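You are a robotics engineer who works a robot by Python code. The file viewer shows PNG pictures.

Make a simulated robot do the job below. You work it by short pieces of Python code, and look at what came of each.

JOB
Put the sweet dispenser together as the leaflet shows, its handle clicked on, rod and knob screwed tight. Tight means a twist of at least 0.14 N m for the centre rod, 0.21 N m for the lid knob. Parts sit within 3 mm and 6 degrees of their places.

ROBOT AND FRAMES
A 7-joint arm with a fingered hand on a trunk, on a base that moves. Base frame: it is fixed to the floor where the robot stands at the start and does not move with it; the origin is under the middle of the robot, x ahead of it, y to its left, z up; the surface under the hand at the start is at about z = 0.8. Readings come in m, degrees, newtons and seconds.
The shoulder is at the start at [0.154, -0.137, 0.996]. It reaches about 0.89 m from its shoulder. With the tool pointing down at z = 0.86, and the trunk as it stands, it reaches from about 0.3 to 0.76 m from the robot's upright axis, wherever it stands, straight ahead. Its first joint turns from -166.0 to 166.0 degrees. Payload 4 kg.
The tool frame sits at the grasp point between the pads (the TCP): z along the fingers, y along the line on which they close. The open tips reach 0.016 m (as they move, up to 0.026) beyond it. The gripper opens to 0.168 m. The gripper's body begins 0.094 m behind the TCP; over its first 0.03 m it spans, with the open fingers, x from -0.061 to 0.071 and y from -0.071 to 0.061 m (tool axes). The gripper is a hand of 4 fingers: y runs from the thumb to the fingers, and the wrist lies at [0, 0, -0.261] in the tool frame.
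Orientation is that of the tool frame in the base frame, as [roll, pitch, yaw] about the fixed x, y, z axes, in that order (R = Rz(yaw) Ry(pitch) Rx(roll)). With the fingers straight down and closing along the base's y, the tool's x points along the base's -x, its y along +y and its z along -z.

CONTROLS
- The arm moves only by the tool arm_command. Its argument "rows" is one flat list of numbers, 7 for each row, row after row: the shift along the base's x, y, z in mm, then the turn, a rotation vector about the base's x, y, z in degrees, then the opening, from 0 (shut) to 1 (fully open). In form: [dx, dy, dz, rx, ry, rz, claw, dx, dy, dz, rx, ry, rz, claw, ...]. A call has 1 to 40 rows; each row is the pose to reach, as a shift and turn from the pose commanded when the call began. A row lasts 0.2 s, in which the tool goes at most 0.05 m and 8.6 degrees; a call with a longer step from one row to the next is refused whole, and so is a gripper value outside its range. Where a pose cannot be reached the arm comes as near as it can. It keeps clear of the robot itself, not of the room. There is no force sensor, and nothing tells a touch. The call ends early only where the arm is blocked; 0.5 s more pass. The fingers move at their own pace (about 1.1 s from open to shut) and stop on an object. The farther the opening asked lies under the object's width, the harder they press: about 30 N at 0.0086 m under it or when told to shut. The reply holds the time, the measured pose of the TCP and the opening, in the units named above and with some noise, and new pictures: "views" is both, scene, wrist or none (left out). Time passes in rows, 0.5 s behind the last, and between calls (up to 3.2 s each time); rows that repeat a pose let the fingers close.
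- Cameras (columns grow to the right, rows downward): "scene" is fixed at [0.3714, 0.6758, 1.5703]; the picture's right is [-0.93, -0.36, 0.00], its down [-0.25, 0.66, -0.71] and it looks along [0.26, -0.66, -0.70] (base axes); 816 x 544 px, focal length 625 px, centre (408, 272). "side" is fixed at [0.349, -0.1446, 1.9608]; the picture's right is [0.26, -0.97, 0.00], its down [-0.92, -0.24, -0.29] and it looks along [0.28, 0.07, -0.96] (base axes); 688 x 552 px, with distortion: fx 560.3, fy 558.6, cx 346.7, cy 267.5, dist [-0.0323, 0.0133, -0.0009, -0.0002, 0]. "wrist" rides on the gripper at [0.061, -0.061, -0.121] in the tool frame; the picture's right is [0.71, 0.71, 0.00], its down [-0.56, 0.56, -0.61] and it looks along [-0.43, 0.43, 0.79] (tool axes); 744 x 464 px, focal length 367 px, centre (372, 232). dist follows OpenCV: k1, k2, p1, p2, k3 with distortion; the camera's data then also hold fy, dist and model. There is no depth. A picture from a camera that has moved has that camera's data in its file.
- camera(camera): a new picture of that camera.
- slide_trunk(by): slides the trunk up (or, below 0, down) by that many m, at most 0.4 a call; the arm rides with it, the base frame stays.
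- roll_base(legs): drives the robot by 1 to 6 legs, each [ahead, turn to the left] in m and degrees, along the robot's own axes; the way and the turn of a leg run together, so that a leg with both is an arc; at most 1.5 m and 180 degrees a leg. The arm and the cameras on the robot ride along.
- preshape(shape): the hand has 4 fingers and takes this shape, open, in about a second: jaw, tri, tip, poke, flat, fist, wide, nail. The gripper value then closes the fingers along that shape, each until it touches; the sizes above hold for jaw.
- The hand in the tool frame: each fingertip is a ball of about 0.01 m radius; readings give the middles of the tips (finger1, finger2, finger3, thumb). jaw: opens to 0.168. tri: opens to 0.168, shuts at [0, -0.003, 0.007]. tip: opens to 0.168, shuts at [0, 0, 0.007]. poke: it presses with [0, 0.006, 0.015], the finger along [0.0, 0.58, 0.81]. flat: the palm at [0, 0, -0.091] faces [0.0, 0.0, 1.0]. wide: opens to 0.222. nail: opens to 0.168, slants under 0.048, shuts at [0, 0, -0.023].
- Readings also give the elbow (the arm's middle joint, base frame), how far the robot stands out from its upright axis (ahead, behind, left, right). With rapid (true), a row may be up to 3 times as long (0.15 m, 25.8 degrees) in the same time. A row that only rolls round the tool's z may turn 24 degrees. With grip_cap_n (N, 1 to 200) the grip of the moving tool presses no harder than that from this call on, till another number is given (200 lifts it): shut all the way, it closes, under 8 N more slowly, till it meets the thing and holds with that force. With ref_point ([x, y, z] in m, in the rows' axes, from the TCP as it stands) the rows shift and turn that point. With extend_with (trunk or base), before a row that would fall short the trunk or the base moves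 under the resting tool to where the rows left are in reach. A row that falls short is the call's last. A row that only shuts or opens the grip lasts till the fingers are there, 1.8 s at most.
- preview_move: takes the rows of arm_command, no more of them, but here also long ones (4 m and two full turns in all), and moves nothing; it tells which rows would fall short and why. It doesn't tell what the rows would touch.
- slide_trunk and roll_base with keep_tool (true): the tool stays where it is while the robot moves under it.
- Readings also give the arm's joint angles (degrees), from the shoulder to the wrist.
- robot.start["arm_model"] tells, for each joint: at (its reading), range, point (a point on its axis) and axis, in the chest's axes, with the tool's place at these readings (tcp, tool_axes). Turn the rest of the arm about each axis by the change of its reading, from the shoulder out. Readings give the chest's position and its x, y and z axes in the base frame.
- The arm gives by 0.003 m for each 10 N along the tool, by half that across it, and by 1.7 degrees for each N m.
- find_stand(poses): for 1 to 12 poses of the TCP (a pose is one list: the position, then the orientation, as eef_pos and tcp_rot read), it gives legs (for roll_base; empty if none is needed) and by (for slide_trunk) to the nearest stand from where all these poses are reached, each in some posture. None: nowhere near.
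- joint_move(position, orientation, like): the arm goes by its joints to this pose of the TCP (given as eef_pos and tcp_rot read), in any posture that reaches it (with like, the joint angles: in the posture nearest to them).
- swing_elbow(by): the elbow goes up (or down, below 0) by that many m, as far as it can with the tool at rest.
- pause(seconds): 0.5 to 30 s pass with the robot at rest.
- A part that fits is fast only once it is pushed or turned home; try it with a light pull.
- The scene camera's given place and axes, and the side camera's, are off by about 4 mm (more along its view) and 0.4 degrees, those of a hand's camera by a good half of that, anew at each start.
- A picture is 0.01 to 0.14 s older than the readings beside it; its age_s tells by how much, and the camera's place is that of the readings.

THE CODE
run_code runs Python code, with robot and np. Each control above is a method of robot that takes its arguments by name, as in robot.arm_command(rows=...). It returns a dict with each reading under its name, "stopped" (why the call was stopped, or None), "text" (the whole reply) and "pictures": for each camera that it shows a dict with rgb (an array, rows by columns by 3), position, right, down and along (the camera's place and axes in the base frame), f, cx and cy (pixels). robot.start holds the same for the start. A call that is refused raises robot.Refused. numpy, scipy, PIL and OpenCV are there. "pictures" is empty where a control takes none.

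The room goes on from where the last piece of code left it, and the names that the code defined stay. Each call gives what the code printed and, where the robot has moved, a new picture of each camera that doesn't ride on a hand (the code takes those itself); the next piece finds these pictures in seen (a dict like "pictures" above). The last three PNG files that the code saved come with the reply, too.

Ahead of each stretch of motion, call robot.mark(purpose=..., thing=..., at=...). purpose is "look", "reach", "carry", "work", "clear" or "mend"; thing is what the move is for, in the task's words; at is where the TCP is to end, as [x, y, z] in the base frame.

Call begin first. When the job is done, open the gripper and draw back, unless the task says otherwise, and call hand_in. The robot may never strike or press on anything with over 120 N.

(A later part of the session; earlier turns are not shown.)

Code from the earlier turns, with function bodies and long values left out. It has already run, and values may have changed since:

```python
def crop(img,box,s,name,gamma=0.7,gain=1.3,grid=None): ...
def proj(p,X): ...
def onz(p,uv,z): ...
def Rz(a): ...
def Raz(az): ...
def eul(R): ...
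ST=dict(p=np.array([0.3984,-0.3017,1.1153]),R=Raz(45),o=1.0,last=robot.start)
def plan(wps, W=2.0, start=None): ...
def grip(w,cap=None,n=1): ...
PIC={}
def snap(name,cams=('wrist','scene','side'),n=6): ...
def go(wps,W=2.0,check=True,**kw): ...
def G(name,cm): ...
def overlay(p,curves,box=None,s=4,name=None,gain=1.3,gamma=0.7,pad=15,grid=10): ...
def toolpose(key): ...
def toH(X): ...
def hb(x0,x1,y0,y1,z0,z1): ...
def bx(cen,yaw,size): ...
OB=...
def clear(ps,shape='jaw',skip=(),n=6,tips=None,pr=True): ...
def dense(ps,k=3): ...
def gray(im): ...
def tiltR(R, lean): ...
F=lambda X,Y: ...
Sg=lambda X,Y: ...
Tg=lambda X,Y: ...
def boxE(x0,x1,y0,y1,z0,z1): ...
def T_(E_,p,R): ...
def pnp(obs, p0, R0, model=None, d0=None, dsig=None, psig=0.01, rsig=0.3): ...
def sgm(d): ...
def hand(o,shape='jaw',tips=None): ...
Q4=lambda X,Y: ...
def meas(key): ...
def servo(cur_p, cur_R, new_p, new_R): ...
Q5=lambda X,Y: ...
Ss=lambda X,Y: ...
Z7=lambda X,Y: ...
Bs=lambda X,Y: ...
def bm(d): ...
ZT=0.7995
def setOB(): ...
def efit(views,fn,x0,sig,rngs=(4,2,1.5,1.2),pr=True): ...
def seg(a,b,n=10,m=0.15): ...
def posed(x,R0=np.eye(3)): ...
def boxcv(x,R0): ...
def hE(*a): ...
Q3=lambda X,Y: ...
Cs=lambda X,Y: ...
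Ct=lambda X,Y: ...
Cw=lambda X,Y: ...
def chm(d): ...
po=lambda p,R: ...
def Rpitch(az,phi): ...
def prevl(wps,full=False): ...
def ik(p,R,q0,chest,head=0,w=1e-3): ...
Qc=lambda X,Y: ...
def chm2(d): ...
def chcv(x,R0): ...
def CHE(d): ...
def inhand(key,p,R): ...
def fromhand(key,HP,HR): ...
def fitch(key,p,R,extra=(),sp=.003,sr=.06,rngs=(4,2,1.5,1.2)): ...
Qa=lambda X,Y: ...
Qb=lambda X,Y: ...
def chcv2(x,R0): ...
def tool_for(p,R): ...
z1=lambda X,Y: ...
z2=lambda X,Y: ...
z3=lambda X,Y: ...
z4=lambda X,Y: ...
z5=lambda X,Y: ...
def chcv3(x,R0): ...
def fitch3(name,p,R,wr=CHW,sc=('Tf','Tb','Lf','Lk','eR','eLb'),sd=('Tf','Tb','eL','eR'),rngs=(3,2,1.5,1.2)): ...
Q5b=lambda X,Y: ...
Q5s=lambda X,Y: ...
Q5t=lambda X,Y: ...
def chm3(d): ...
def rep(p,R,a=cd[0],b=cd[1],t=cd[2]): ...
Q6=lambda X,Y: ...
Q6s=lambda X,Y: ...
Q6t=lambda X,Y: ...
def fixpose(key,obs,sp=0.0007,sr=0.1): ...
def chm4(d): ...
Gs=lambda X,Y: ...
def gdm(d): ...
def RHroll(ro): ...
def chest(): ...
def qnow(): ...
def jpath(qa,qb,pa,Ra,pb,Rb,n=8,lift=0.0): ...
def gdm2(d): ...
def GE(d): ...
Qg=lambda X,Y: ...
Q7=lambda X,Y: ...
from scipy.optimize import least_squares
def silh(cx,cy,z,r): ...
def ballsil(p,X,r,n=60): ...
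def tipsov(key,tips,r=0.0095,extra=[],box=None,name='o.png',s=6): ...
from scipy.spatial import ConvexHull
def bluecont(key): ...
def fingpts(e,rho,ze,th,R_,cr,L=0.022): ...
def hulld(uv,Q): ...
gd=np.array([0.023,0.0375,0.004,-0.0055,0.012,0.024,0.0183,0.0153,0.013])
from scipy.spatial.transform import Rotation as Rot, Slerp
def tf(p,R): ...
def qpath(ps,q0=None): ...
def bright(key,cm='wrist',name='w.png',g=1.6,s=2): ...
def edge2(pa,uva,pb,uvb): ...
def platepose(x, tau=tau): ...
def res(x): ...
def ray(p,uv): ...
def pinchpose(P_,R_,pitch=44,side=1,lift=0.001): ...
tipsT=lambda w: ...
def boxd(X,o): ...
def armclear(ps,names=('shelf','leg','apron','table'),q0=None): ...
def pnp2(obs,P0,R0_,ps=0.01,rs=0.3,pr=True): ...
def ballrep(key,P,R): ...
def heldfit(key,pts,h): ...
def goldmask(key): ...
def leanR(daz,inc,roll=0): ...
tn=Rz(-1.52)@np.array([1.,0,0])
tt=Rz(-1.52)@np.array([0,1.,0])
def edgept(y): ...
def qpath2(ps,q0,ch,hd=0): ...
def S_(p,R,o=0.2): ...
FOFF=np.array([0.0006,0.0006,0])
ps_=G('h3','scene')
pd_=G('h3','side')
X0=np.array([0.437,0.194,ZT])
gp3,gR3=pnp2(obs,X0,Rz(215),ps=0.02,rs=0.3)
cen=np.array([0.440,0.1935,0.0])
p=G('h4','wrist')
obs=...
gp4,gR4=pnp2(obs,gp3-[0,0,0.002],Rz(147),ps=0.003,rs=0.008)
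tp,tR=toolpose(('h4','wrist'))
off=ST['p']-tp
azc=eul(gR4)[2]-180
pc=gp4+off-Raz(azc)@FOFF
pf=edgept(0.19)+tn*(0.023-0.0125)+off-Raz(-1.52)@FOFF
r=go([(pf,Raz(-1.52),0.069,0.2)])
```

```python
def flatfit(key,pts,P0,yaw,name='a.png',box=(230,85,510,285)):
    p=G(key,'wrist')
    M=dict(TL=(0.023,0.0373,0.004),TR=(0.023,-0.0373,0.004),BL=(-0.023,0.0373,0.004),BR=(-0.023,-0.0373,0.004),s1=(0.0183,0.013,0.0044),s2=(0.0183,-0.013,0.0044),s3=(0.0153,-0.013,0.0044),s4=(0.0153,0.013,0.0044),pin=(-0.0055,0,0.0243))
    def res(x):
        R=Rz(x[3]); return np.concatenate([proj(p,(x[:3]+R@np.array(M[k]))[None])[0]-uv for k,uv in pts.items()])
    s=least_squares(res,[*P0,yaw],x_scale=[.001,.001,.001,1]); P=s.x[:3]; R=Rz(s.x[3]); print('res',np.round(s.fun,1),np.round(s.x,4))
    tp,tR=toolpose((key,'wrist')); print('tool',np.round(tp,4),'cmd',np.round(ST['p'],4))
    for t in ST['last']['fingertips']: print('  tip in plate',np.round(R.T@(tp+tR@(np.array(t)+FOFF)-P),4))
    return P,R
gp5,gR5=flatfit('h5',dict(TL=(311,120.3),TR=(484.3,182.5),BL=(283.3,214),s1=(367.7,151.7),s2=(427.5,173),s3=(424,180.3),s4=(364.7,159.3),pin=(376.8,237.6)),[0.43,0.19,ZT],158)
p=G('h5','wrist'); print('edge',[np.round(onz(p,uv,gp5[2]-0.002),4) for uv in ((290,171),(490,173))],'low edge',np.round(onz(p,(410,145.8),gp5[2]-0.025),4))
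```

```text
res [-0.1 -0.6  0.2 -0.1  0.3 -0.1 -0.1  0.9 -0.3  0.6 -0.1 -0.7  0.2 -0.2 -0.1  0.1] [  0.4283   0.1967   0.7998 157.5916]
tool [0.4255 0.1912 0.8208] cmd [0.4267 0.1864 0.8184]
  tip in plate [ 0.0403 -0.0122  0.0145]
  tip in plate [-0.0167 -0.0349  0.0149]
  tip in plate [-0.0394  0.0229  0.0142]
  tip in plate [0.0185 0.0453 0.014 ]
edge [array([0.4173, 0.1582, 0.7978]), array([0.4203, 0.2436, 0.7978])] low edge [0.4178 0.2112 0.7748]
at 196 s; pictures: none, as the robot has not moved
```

```python
tp,tR=toolpose(('h5','wrist')); off=ST['p']-tp
azc=eul(gR5)[2]-180; pc=gp5+off-Raz(azc)@FOFF; pc[2]=ST['p'][2]-0.004
r=go([(ST['p']+[0,0,0.002],ST['R'],0.08,0.1),(pc+[0,0,0.006],Raz(azc),0.08,0.4),(pc,Raz(azc),0.08,0.08)])
r=grip(0.069)
E5=np.array([0.4183,0.193,ZT])
pf=E5+tn*(0.023-0.0125)+off-Raz(-1.52)@FOFF; pf[2]=pc[2]
r=go([(pf,Raz(-1.52),0.069,0.25)]); print(r['fingertips'])
snap('h6'); crop(PIC['h6','wrist']['rgb'],(230,85,510,285),5,'a.png',grid=10)
```

```text
t 197.9 pos [0.429, 0.1928, 0.8158] rot [179.6, 0.3, 112.5] open 0.0794 q [-43.1, 31.5, 37.7, 98.8, 0.4, 43.1, -11.6] stopped None err mm [-0.1  1.7  1.4] deg 0.51
t 199.1 pos [0.427, 0.1927, 0.8167] rot [179.7, 0.2, 112.8] open 0.061 q [-43.0, 31.5, 37.8, 98.8, 0.2, 43.2, -11.7] stopped None err mm [-2.1  1.6  2.3] deg 0.42
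tips [[0.0382, 0.0003, 0.0058], [-0.0001, 0.038, 0.0063], [-0.0378, -0.0001, 0.006], [0.0, -0.038, 0.0064]]
t 201.2 pos [0.4306, 0.1881, 0.8171] rot [179.5, 0.7, 132.9] open 0.0681 q [-40.2, 28.4, 36.8, 100.5, 0.4, 41.9, -31.6] stopped None err mm [0.7 1.  2.7] deg 1.04
[[0.0433, 0.0, 0.0057], [0.0, 0.0425, 0.0064], [-0.0425, -0.0008, 0.0064], [0.0001, -0.0434, 0.0061]]
at 201 s; pictures: scene, side, a.png
```

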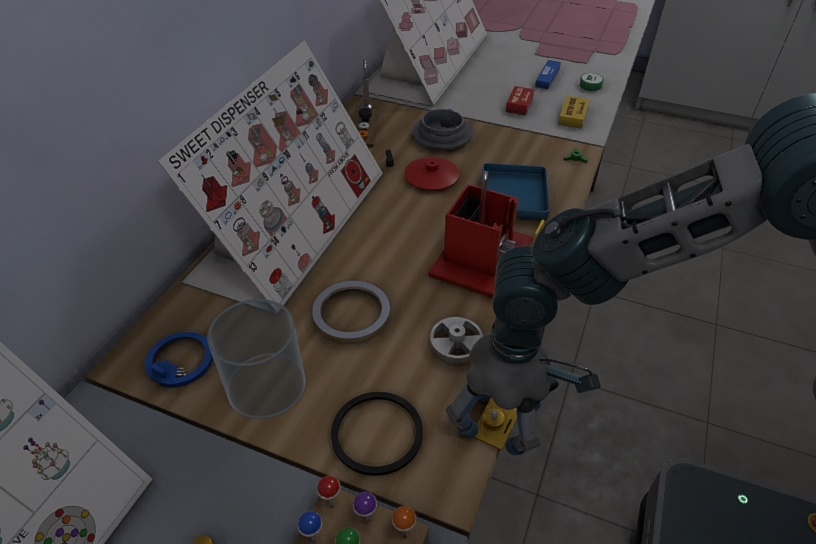

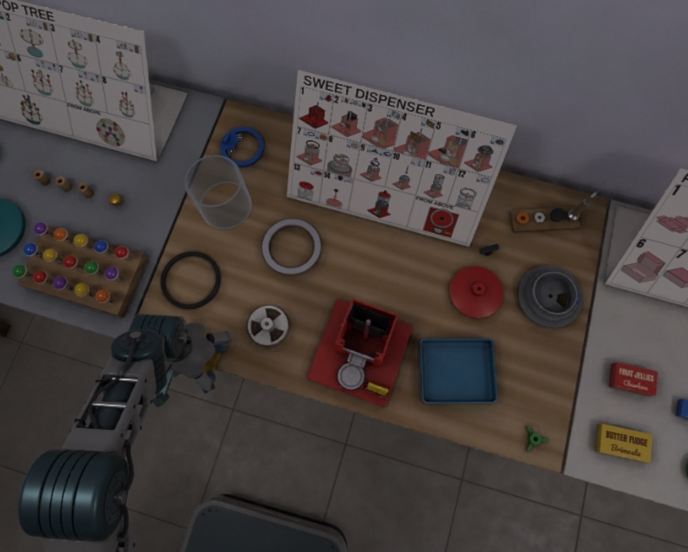

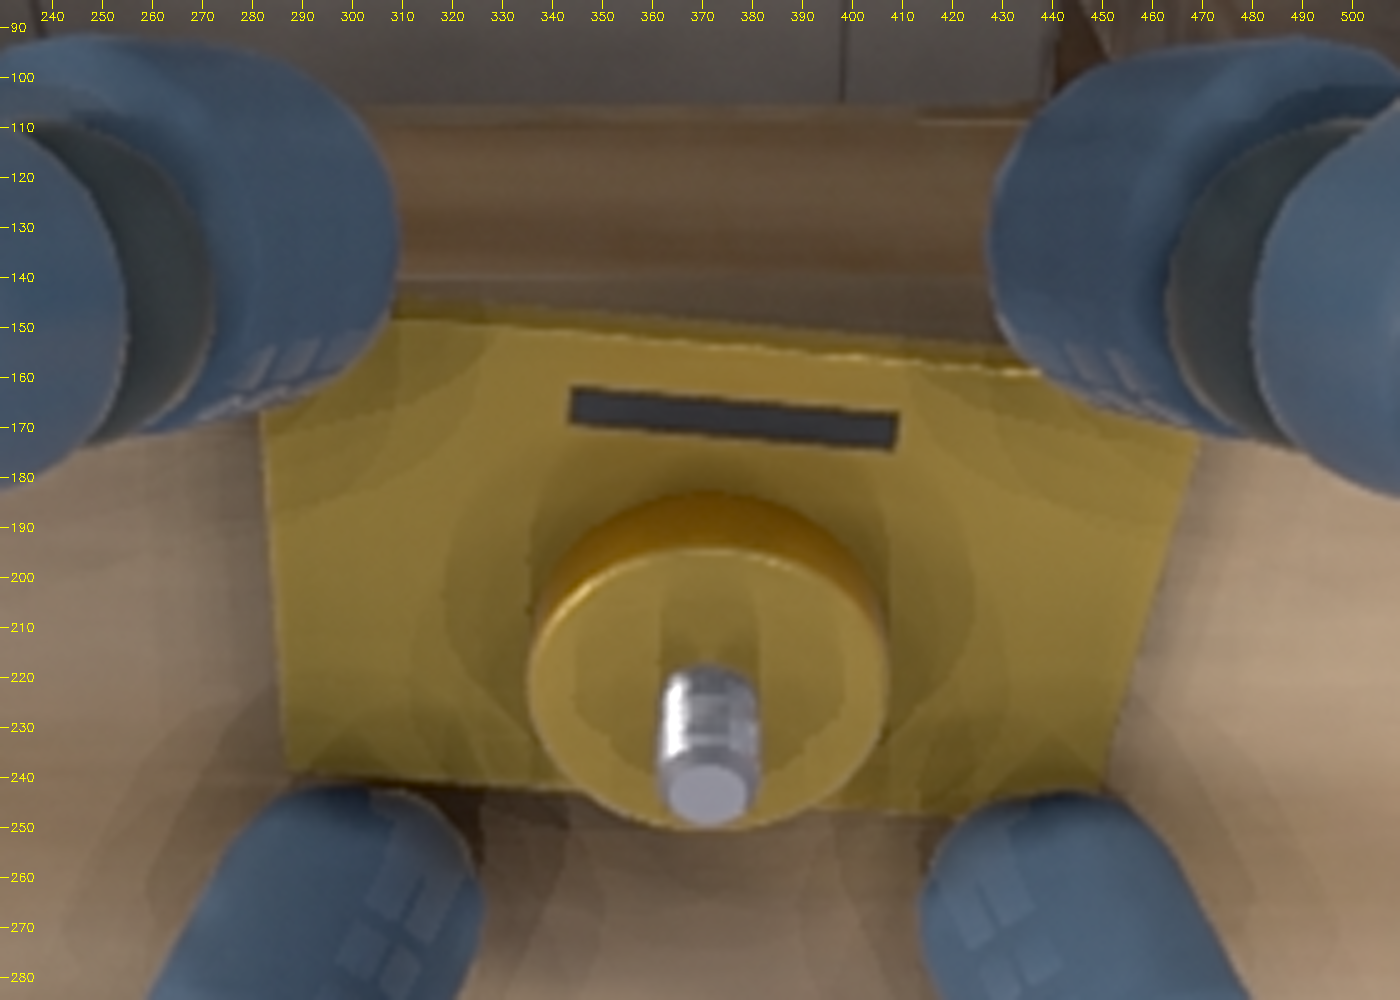

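```python
gp6,gR6=flatfit('h6',dict(BL=(286.3,238.7),s1=(343.8,161.7),s2=(409.5,167),s3=(408.3,174.8),s4=(343.3,169.3),pin=(370.8,243.3)),[0.43,0.19,ZT],174)
p=G('h6','wrist')
def edgefit(key,P,rng=6):
    p=G(key,'wrist'); out=[]
    for ys in ((0.13,0.148),(0.24,0.27)):
        pass
print('low edge',[np.round(onz(p,uv,gp6[2]-0.025),4) for uv in ((320,140),(420,139.5))])
bright('h6'); overlay(p,T_(GE(gd),gp6,gR6)+[np.array([E5+tt*y+[0,0,dz] for y in (-0.15,0.15)]) for dz in (0,-0.025)],box=(230,85,510,285),s=5,name='a.png')
```

```text
res [ 0.2 -0.6 -0.3  0.4  0.   0.5  0.  -0.6 -0.1 -0.4  0.2  0.5] [  0.4327   0.1915   0.8    172.8745]
tool [0.4298 0.1897 0.8179] cmd [0.4299 0.1871 0.8144]
  tip in plate [ 0.0358 -0.0265  0.0117]
  tip in plate [-0.0247 -0.0313  0.0119]
  tip in plate [-0.0295  0.0292  0.012 ]
  tip in plate [0.0305 0.0345 0.0114]
low edge [array([0.4168, 0.1679, 0.775 ]), array([0.418 , 0.2138, 0.775 ])]
at 201 s; pictures: w.png, a.png
```

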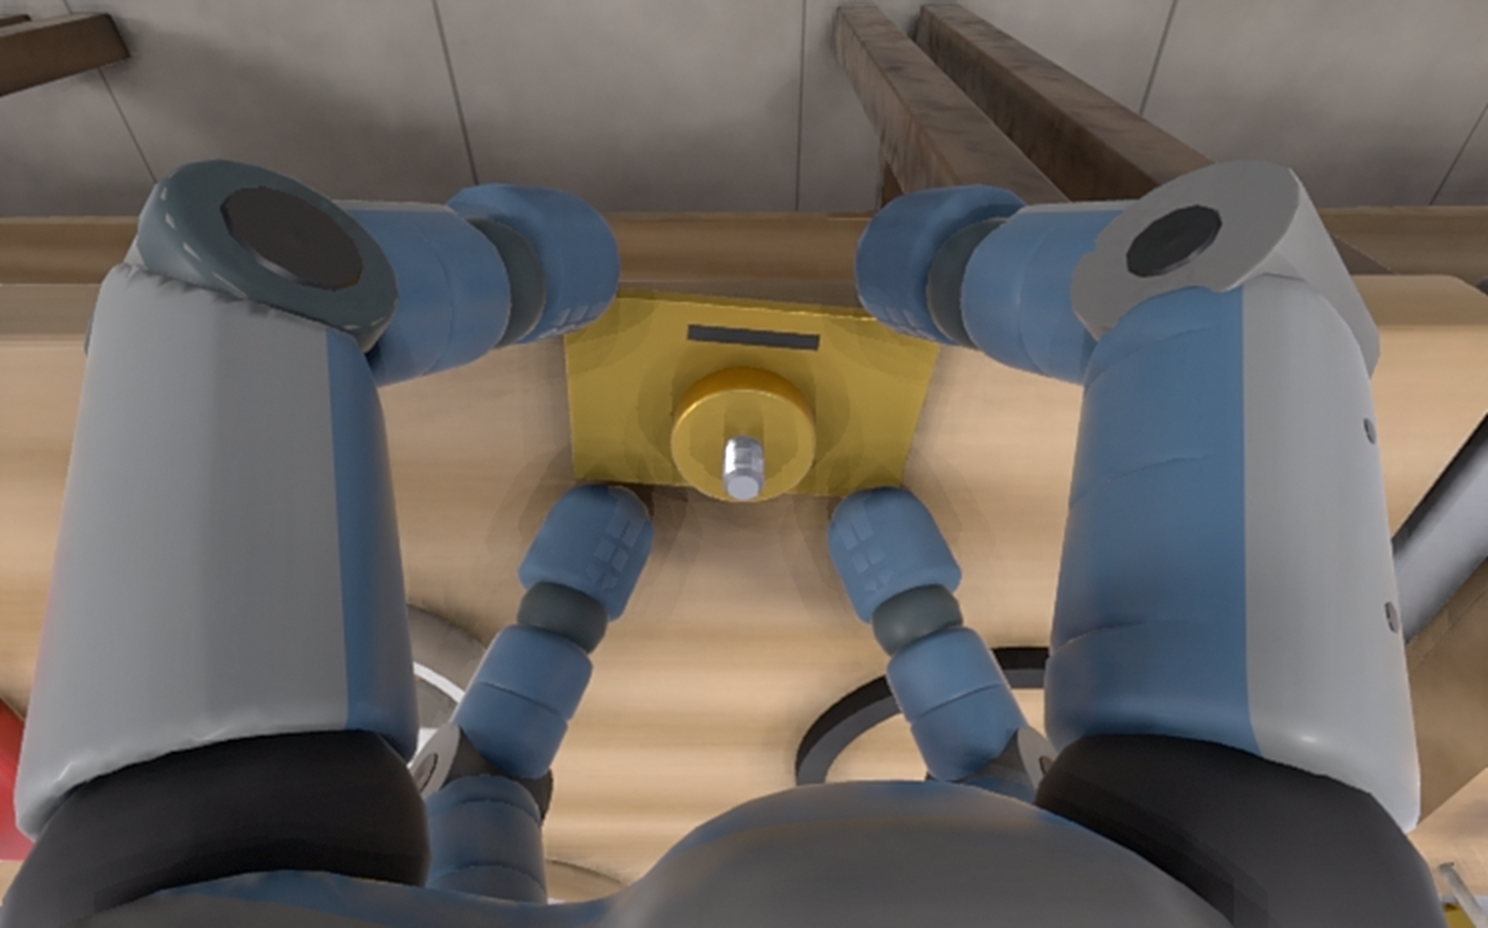

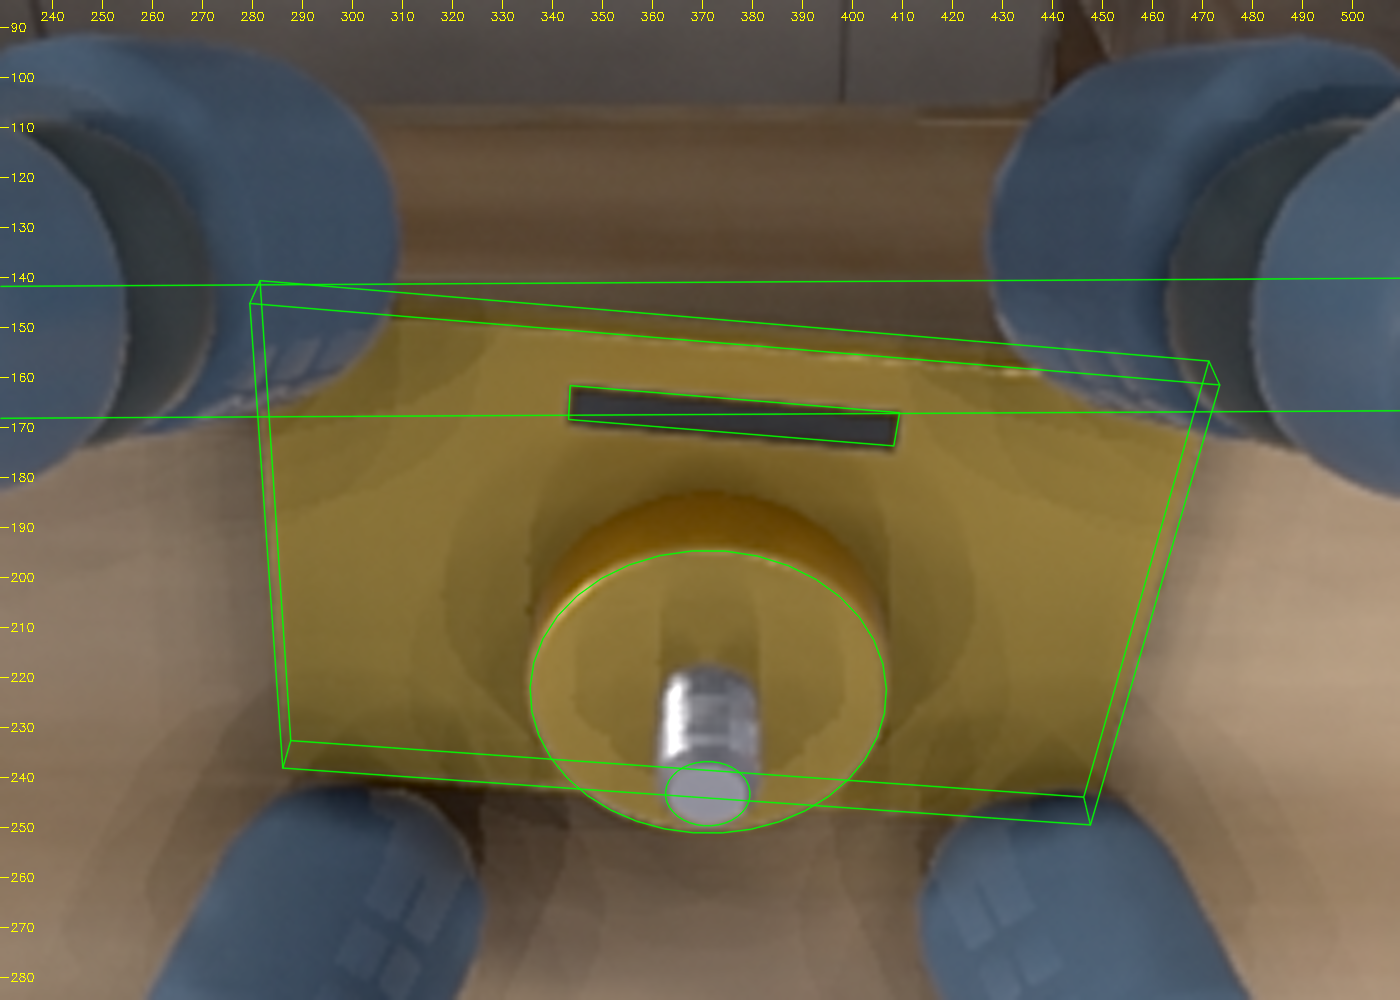

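```python
r=go([(ST['p']+[0,0,0.002]-tn*0.001,Raz(-0.5),0.069,0.05),(ST['p']+[0,0,0.002]-tn*0.007,Raz(3.0),0.069,0.07)]); print(r['fingertips'])
snap('h7'); crop(PIC['h7','wrist']['rgb'],(230,85,510,285),5,'a.png',grid=10)
```

```text
t 203.0 pos [0.4237, 0.1896, 0.8175] rot [179.5, 0.6, 138.0] open 0.071 q [-40.1, 27.8, 35.6, 102.6, 0.3, 41.0, -36.1] stopped None err mm [0.8 2.3 1.1] deg 0.78
[[0.0436, 0.0006, 0.0059], [-0.0003, 0.0446, 0.0056], [-0.0447, 0.0002, 0.0068], [0.0003, -0.0444, 0.0061]]
at 203 s; pictures: scene, side, a.png
```

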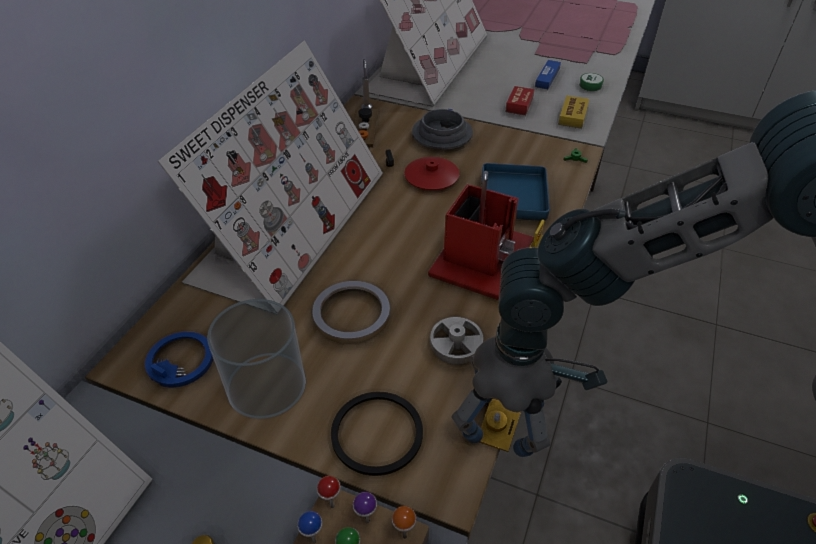

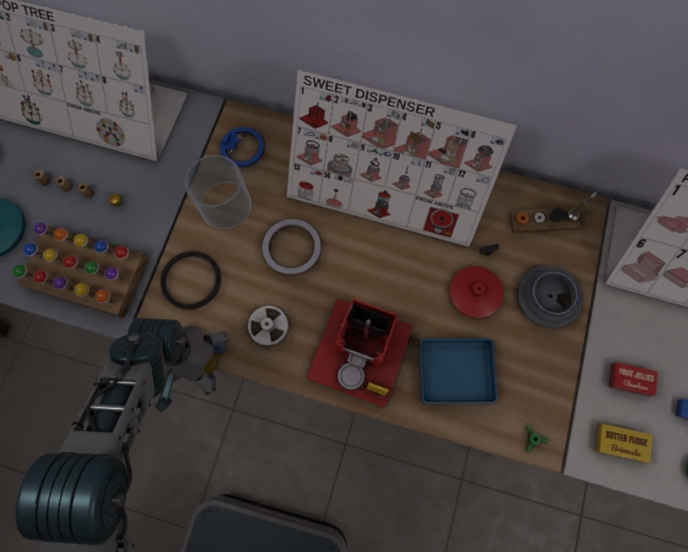

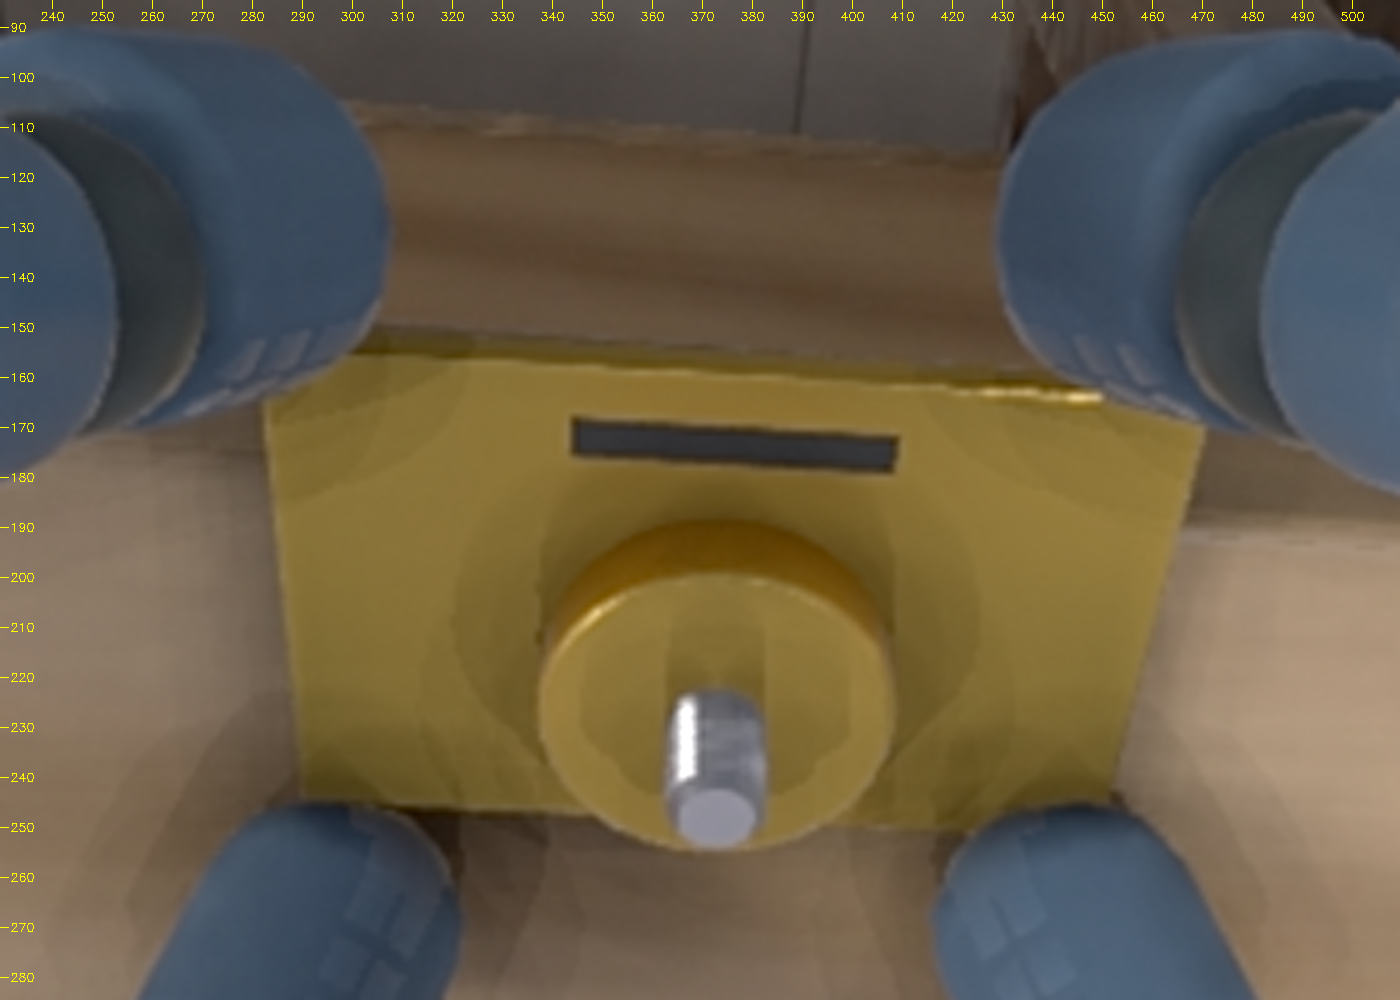

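```python
gp7,gR7=flatfit('h7',dict(BL=(290,244.3),s1=(344.2,167.7),s2=(409.6,171.9),s3=(408.4,179.4),s4=(344,175.4),pin=(372.8,248)),[0.43,0.19,ZT],178)
p=G('h7','wrist')
for uv in ((260,171),(500,187.5)):
    X=onz(p,uv,gp7[2]-0.0015); print(np.round(X,4),'overhang',0.023-(gR7.T@(X-gp7))[0])
for uv in ((260,175),(500,193)):
    X=onz(p,uv,gp7[2]); print('bevel top',np.round(X,4),'overhang',0.023-(gR7.T@(X-gp7))[0])
p=G('h7','scene'); overlay(p,T_(GE(gd),gp7,gR7),s=16,name='a.png',pad=8)
```

```text
res [ 0.1 -0.5 -0.1  0.7 -0.1  0.3  0.1 -0.7 -0.1 -0.4  0.1  0.5] [  0.4279   0.1934   0.8001 179.3762]
tool [0.4227 0.1906 0.818 ] cmd [0.4229 0.1873 0.8164]
  tip in plate [ 0.0374 -0.0273  0.0115]
  tip in plate [-0.0246 -0.0312  0.0128]
  tip in plate [-0.0285  0.0314  0.0118]
  tip in plate [0.0347 0.0351 0.0115]
[0.4159 0.1453 0.7986] overhang 0.011544431794622008
[0.4183 0.2469 0.7986] overhang 0.012811286578883554
bevel top [0.4169 0.1456 0.8001] overhang 0.012563193970827875
bevel top [0.4201 0.247  0.8001] overhang 0.014626360245795316
at 203 s; pictures: a.png
```

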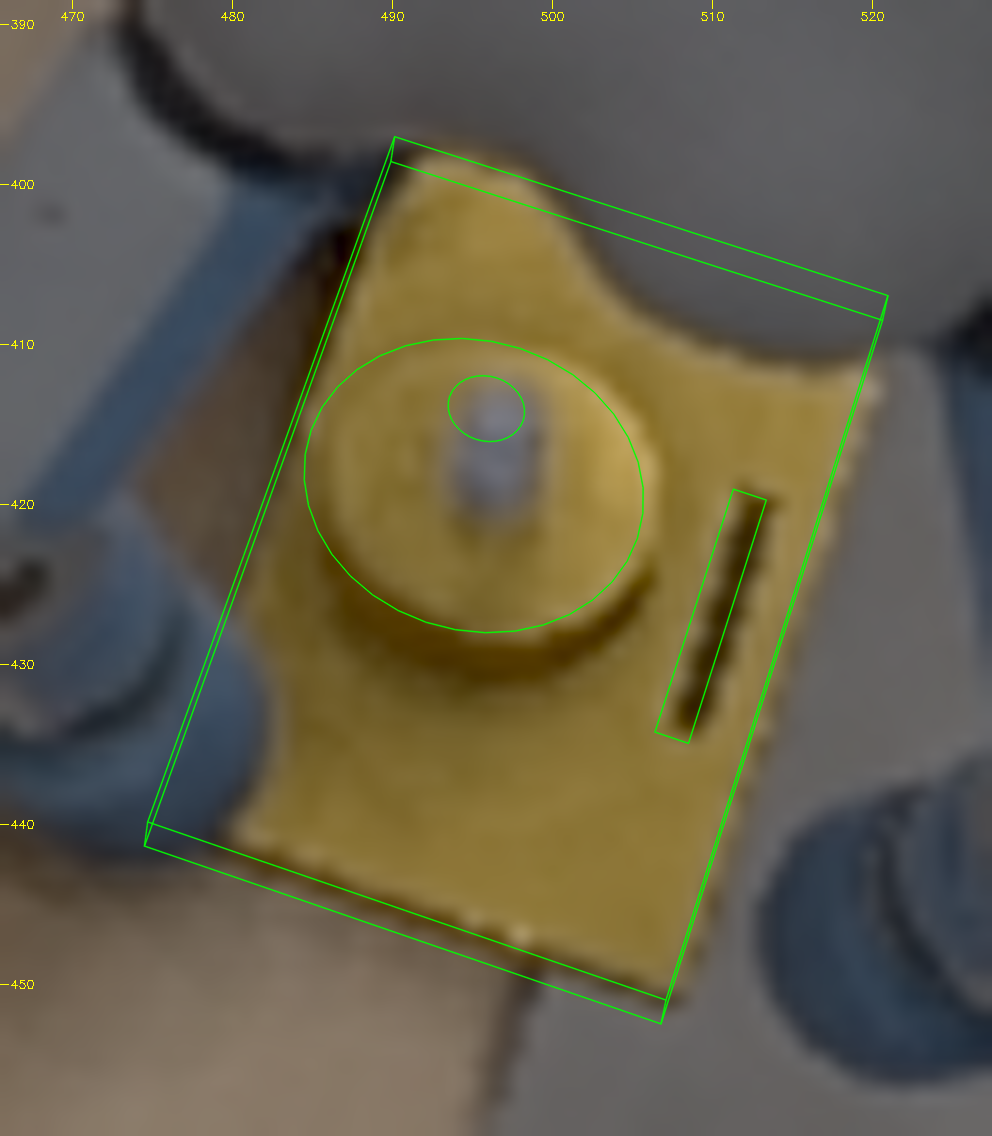

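```python
def fitfinger(key,tips,idx=(0,1,2,3),th0=0.55,name='o.png',box=None,s=4):
    P=bluecont(key); p=G(key,'wrist'); tp,tR=toolpose((key,'wrist'))
    E4=[np.array(v,float) for v in ((1,0,0),(0,1,0),(-1,0,0),(0,-1,0))]
    def model(x,i):
        t=np.array(tips[i]); return tp+(fingpts(E4[i],t@E4[i]+x[0],t[2]+x[1],x[2],x[3],x[4],L=0.018)+FOFF)@tR.T
    x=np.array([-0.002,0.006,th0,0.012,0.008])
    for thr in (14,6,3,2):
        S=[]
        for i in idx:
            uv=proj(p,model(x,i)); d=hulld(uv,P); cen=proj(p,(tp+tR@np.array(tips[i]))[None])[0]; back=uv[-48:].mean(0)
            ax=(cen-back)/np.linalg.norm(cen-back); m=(abs(d)<thr)&((P-back)@ax>0.35*np.linalg.norm(cen-back)); S.append(P[m][::3])
        f=lambda x:np.concatenate([hulld(proj(p,model(x,i)),Q) for i,Q in zip(idx,S) if len(Q)])
        r_=least_squares(f,x,x_scale=[.001,.001,.05,.001,.001],loss='soft_l1',f_scale=0.5); x=r_.x
    X=fingpts(E4[0],x[0],x[1],x[2],x[3],x[4]); print(key,np.round(x,4),round(np.degrees(x[2])),'inner',np.round(X[X[:,0].argmin()],4),'lowest',np.round(X[X[:,2].argmax()],4),np.median(abs(r_.fun)))
    cur=[]
    for i in idx:
        X=model(x,i); h=ConvexHull(proj(p,X)); cur+=[X[np.r_[h.vertices,h.vertices[0]]],ballsil(p,tp+tR@(np.array(tips[i])+FOFF),0.0095)]
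    overlay(p,cur,box=box,s=s,name=name); return x
x7=fitfinger('h7',PIC['h7','wrist']['tips'],box=(200,70,540,330),name='a.png')
x1=fitfinger('h1',PIC['h1','wrist']['tips'],idx=(1,3),th0=0.7,box=(270,120,480,300),name='b.png',s=6)
```

```text
h7 [-0.0001  0.0075  0.3694  0.0123  0.0075] 21 inner [-0.0094  0.     -0.0014] lowest [ 0.0069 -0.      0.0097] 0.4316766519721682
h1 [-0.0037  0.0081  0.6277  0.0118  0.0107] 36 inner [-0.009   0.     -0.0004] lowest [ 0.0042 -0.      0.0107] 0.4352260613598844
at 203 s; pictures: a.png, b.png
```

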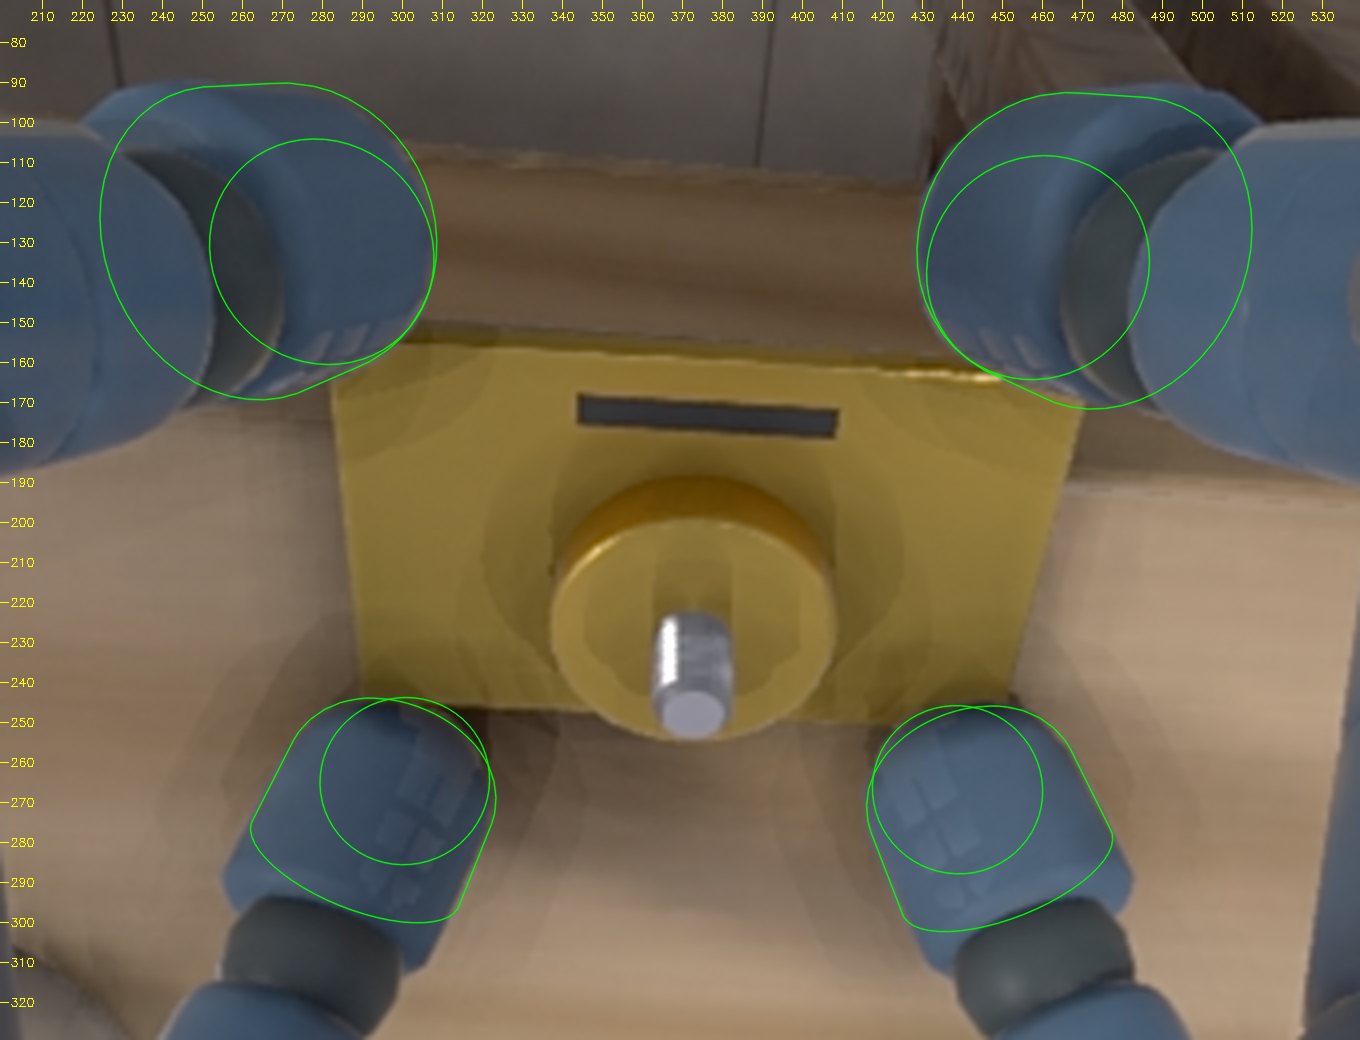

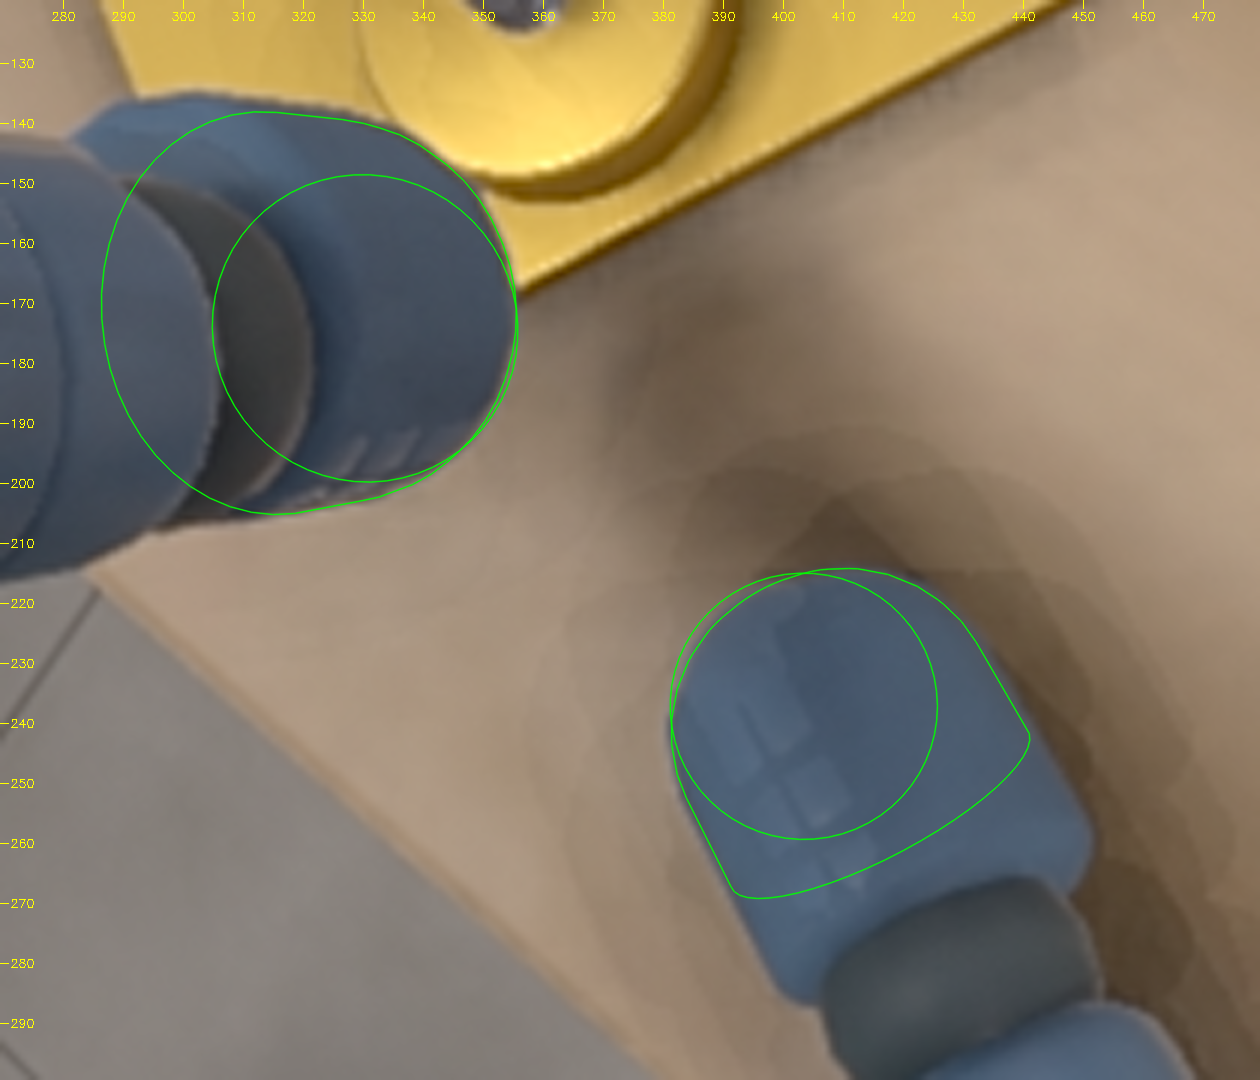

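```python
p1_=ST['p']-tn*0.0052
r=go([(p1_,Raz(2.4),0.069,0.05)])
r=go([(p1_+[0,0,0.008]+tn*0.001,Raz(2.4),0.069,0.1),(p1_+[0,0,0.028],Raz(0),0.069,0.3)])
snap('h8'); crop(PIC['h8','wrist']['rgb'],(250,70,490,240),6,'a.png',grid=10)
```

```text
t 204.2 pos [0.4193, 0.19, 0.8161] rot [179.6, 0.5, 137.4] open 0.0701 q [-40.3, 28.0, 35.1, 103.4, 0.2, 41.0, -35.5] stopped None err mm [ 1.6  2.6 -0.3] deg 0.64
t 205.9 pos [0.416, 0.1884, 0.845] rot [179.9, 0.4, 135.0] open 0.0699 q [-40.4, 28.1, 31.2, 103.2, 0.4, 45.2, -33.3] stopped None err mm [-1.7  1.   0.6] deg 0.41
at 206 s; pictures: scene, side, a.png
```

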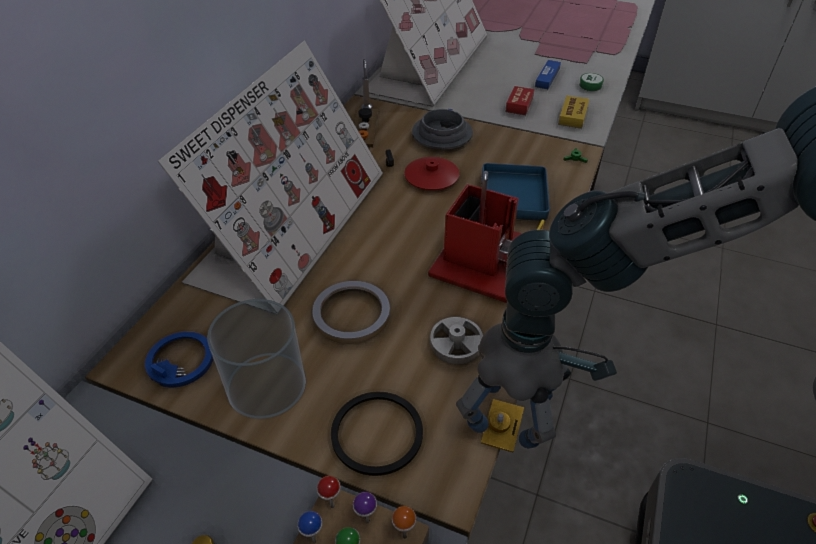

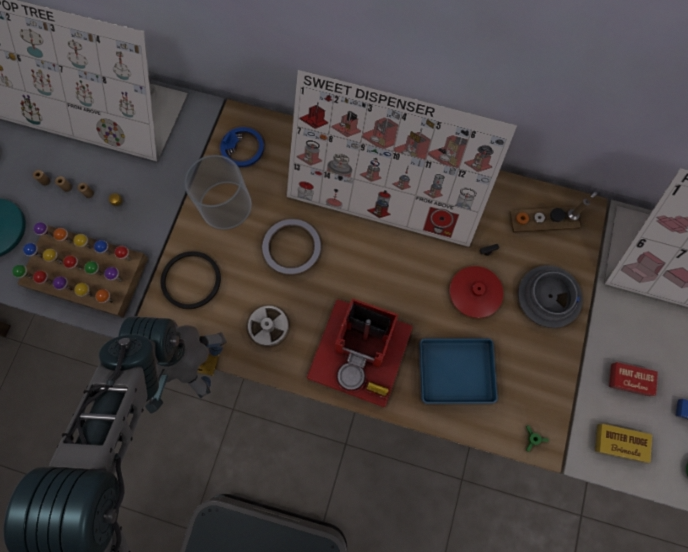

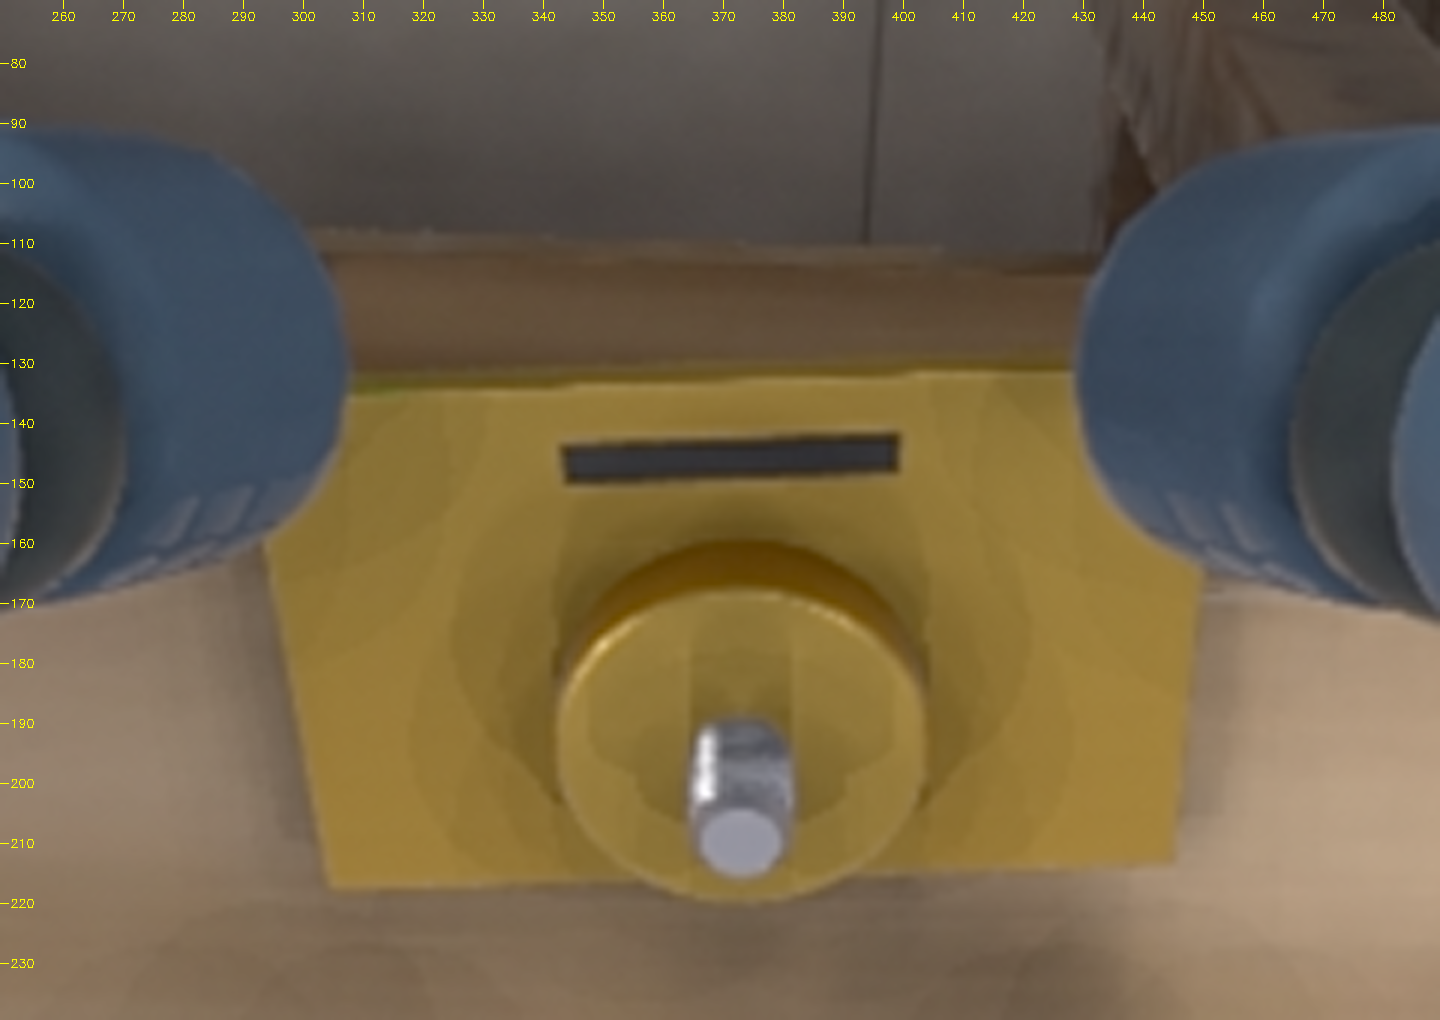

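```python
gp8,gR8=flatfit('h8',dict(BL=(304.4,217.7),BR=(445.4,213.3),s1=(343,143.5),s2=(399.6,141.3),s3=(399.3,148.2),s4=(343.7,150.3),pin=(372.8,210)),[0.42,0.19,ZT],181)
p=G('h8','wrist'); X=onz(p,(455,166),gp8[2]-0.0015); print(np.round(X,4),'overhang',0.023-(gR8.T@(X-gp8))[0], (gp8+gR8@[0.023,0,0]), 'edge at centre',X-tt*((X-gp8)@tt))
tp,tR=toolpose(('h8','wrist')); off8=ST['p']-tp; print(off8)
yaw8=eul(gR8)[2]%360-180
Rlev=Rz(yaw8)@Rot.from_euler('y',-90,degrees=True).as_matrix()@Raz(0); fn=Rz(yaw8)@np.array([1.,0,0])
plg=gp8+gR8@np.array([0.023-0.005,0,0.002])-fn*0.007-Rlev@FOFF+off8; print(plg)
sl=Slerp([0,1],Rot.from_matrix([ST['R'],Rlev]))
wp=[(np.array([0.385,0.19,0.862]),sl(0.25).as_matrix(),0.035,0.7),(np.array([0.368,0.19,0.835]),sl(0.7).as_matrix(),0.022,0.6),(plg-fn*0.022,Rlev,0.022,0.5)]
ps=plan(wp); print(np.round(qpath(ps),0)[::3]); print(prevl(wp))
OB['gold']=('box',gp8+[0,0,0.002],gR8,np.array([0.023,0.0375,0.002])); OB['goldb']=('cyl',*(gp8+gR8@[-0.0055,0,0])[:2],ZT,ZT+0.0245,0.015)
clear(dense(ps))
back=[(plg,Rlev,0.022,0.3),(plg+[0,0,0.03],Rlev,0,0.3),(np.array([0.45,0.185,0.855]),sl(0.7).as_matrix(),0,0.5),(np.array([0.47,0.17,0.88]),Raz(0),0,0.5)]
print(prevl(wp+back)); print(np.round(qpath(plan(wp+back)),0)[len(ps)::2])
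```

```text
res [ 0.  -0.2 -0.1 -0.1 -0.1  0.3 -0.1  0.5  0.2 -0.4 -0.2 -0.4  0.3  0.2] [  0.4238   0.1914   0.8003 182.5105]
tool [0.4172 0.1894 0.8463] cmd [0.4177 0.1874 0.8444]
  tip in plate [ 0.0356 -0.0317  0.0398]
  tip in plate [-0.0261 -0.0286  0.0397]
  tip in plate [-0.0227  0.0339  0.0392]
  tip in plate [0.0395 0.0306 0.0399]
[0.4203 0.2322 0.7988] overhang 0.021343816697176908 [0.40079571 0.19041874 0.80025502] edge at centre [0.41924851 0.19154626 0.79875502]
[ 0.00051489 -0.00204865 -0.00199147]
[0.39934968 0.18743477 0.80026355]
[[ -41.   29.   30.  106.    0.   42.  -34.    0.]
 [ -50.   36.   14.  133.    5.   11.  -34.    0.]
 [ -65.   53.   22.  147.    8.  -33.  -32.    0.]
 [ -96.   86.   51.  133.   23.  -70.  -20.    0.]
 [-138.  116.   88.   83.   61.  -68.   15.    0.]]
(12, 'every row is in reach')
clear: gold 9.6(r41,f1), goldb 12.4(r2,f1), table 19.8(r41,f3), apron 45.8(r41,f3), wheel 60.8(r0,f2), leg 76.5(r0,f1)
(27, "would fall short: row 11 (row 11: the arm would meet the robot's body; short by 0.005 m and 3.0 degrees; another posture of the arm reaches the last pose; with extend_with the robot looks for a place from which the rows are in reach)")
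[[-132.  113.   87.   82.   57.  -70.   11.    0.]
 [-122.  106.   75.   98.   50.  -72.    4.    0.]
 [-126.  118.   58.   99.    8.  -47.  -37.    0.]
 [-119.  114.   49.   95.    2.  -19.  -42.    0.]
 [-109.  106.   45.   88.    0.    8.  -44.    0.]
 [ -95.   94.   45.   78.   -0.   34.  -44.    0.]
 [ -79.   78.   49.   65.   -0.   58.  -44.    0.]
 [ -70.   68.   52.   58.   -0.   70.  -43.    0.]]
at 206 s; pictures: scene, side
```

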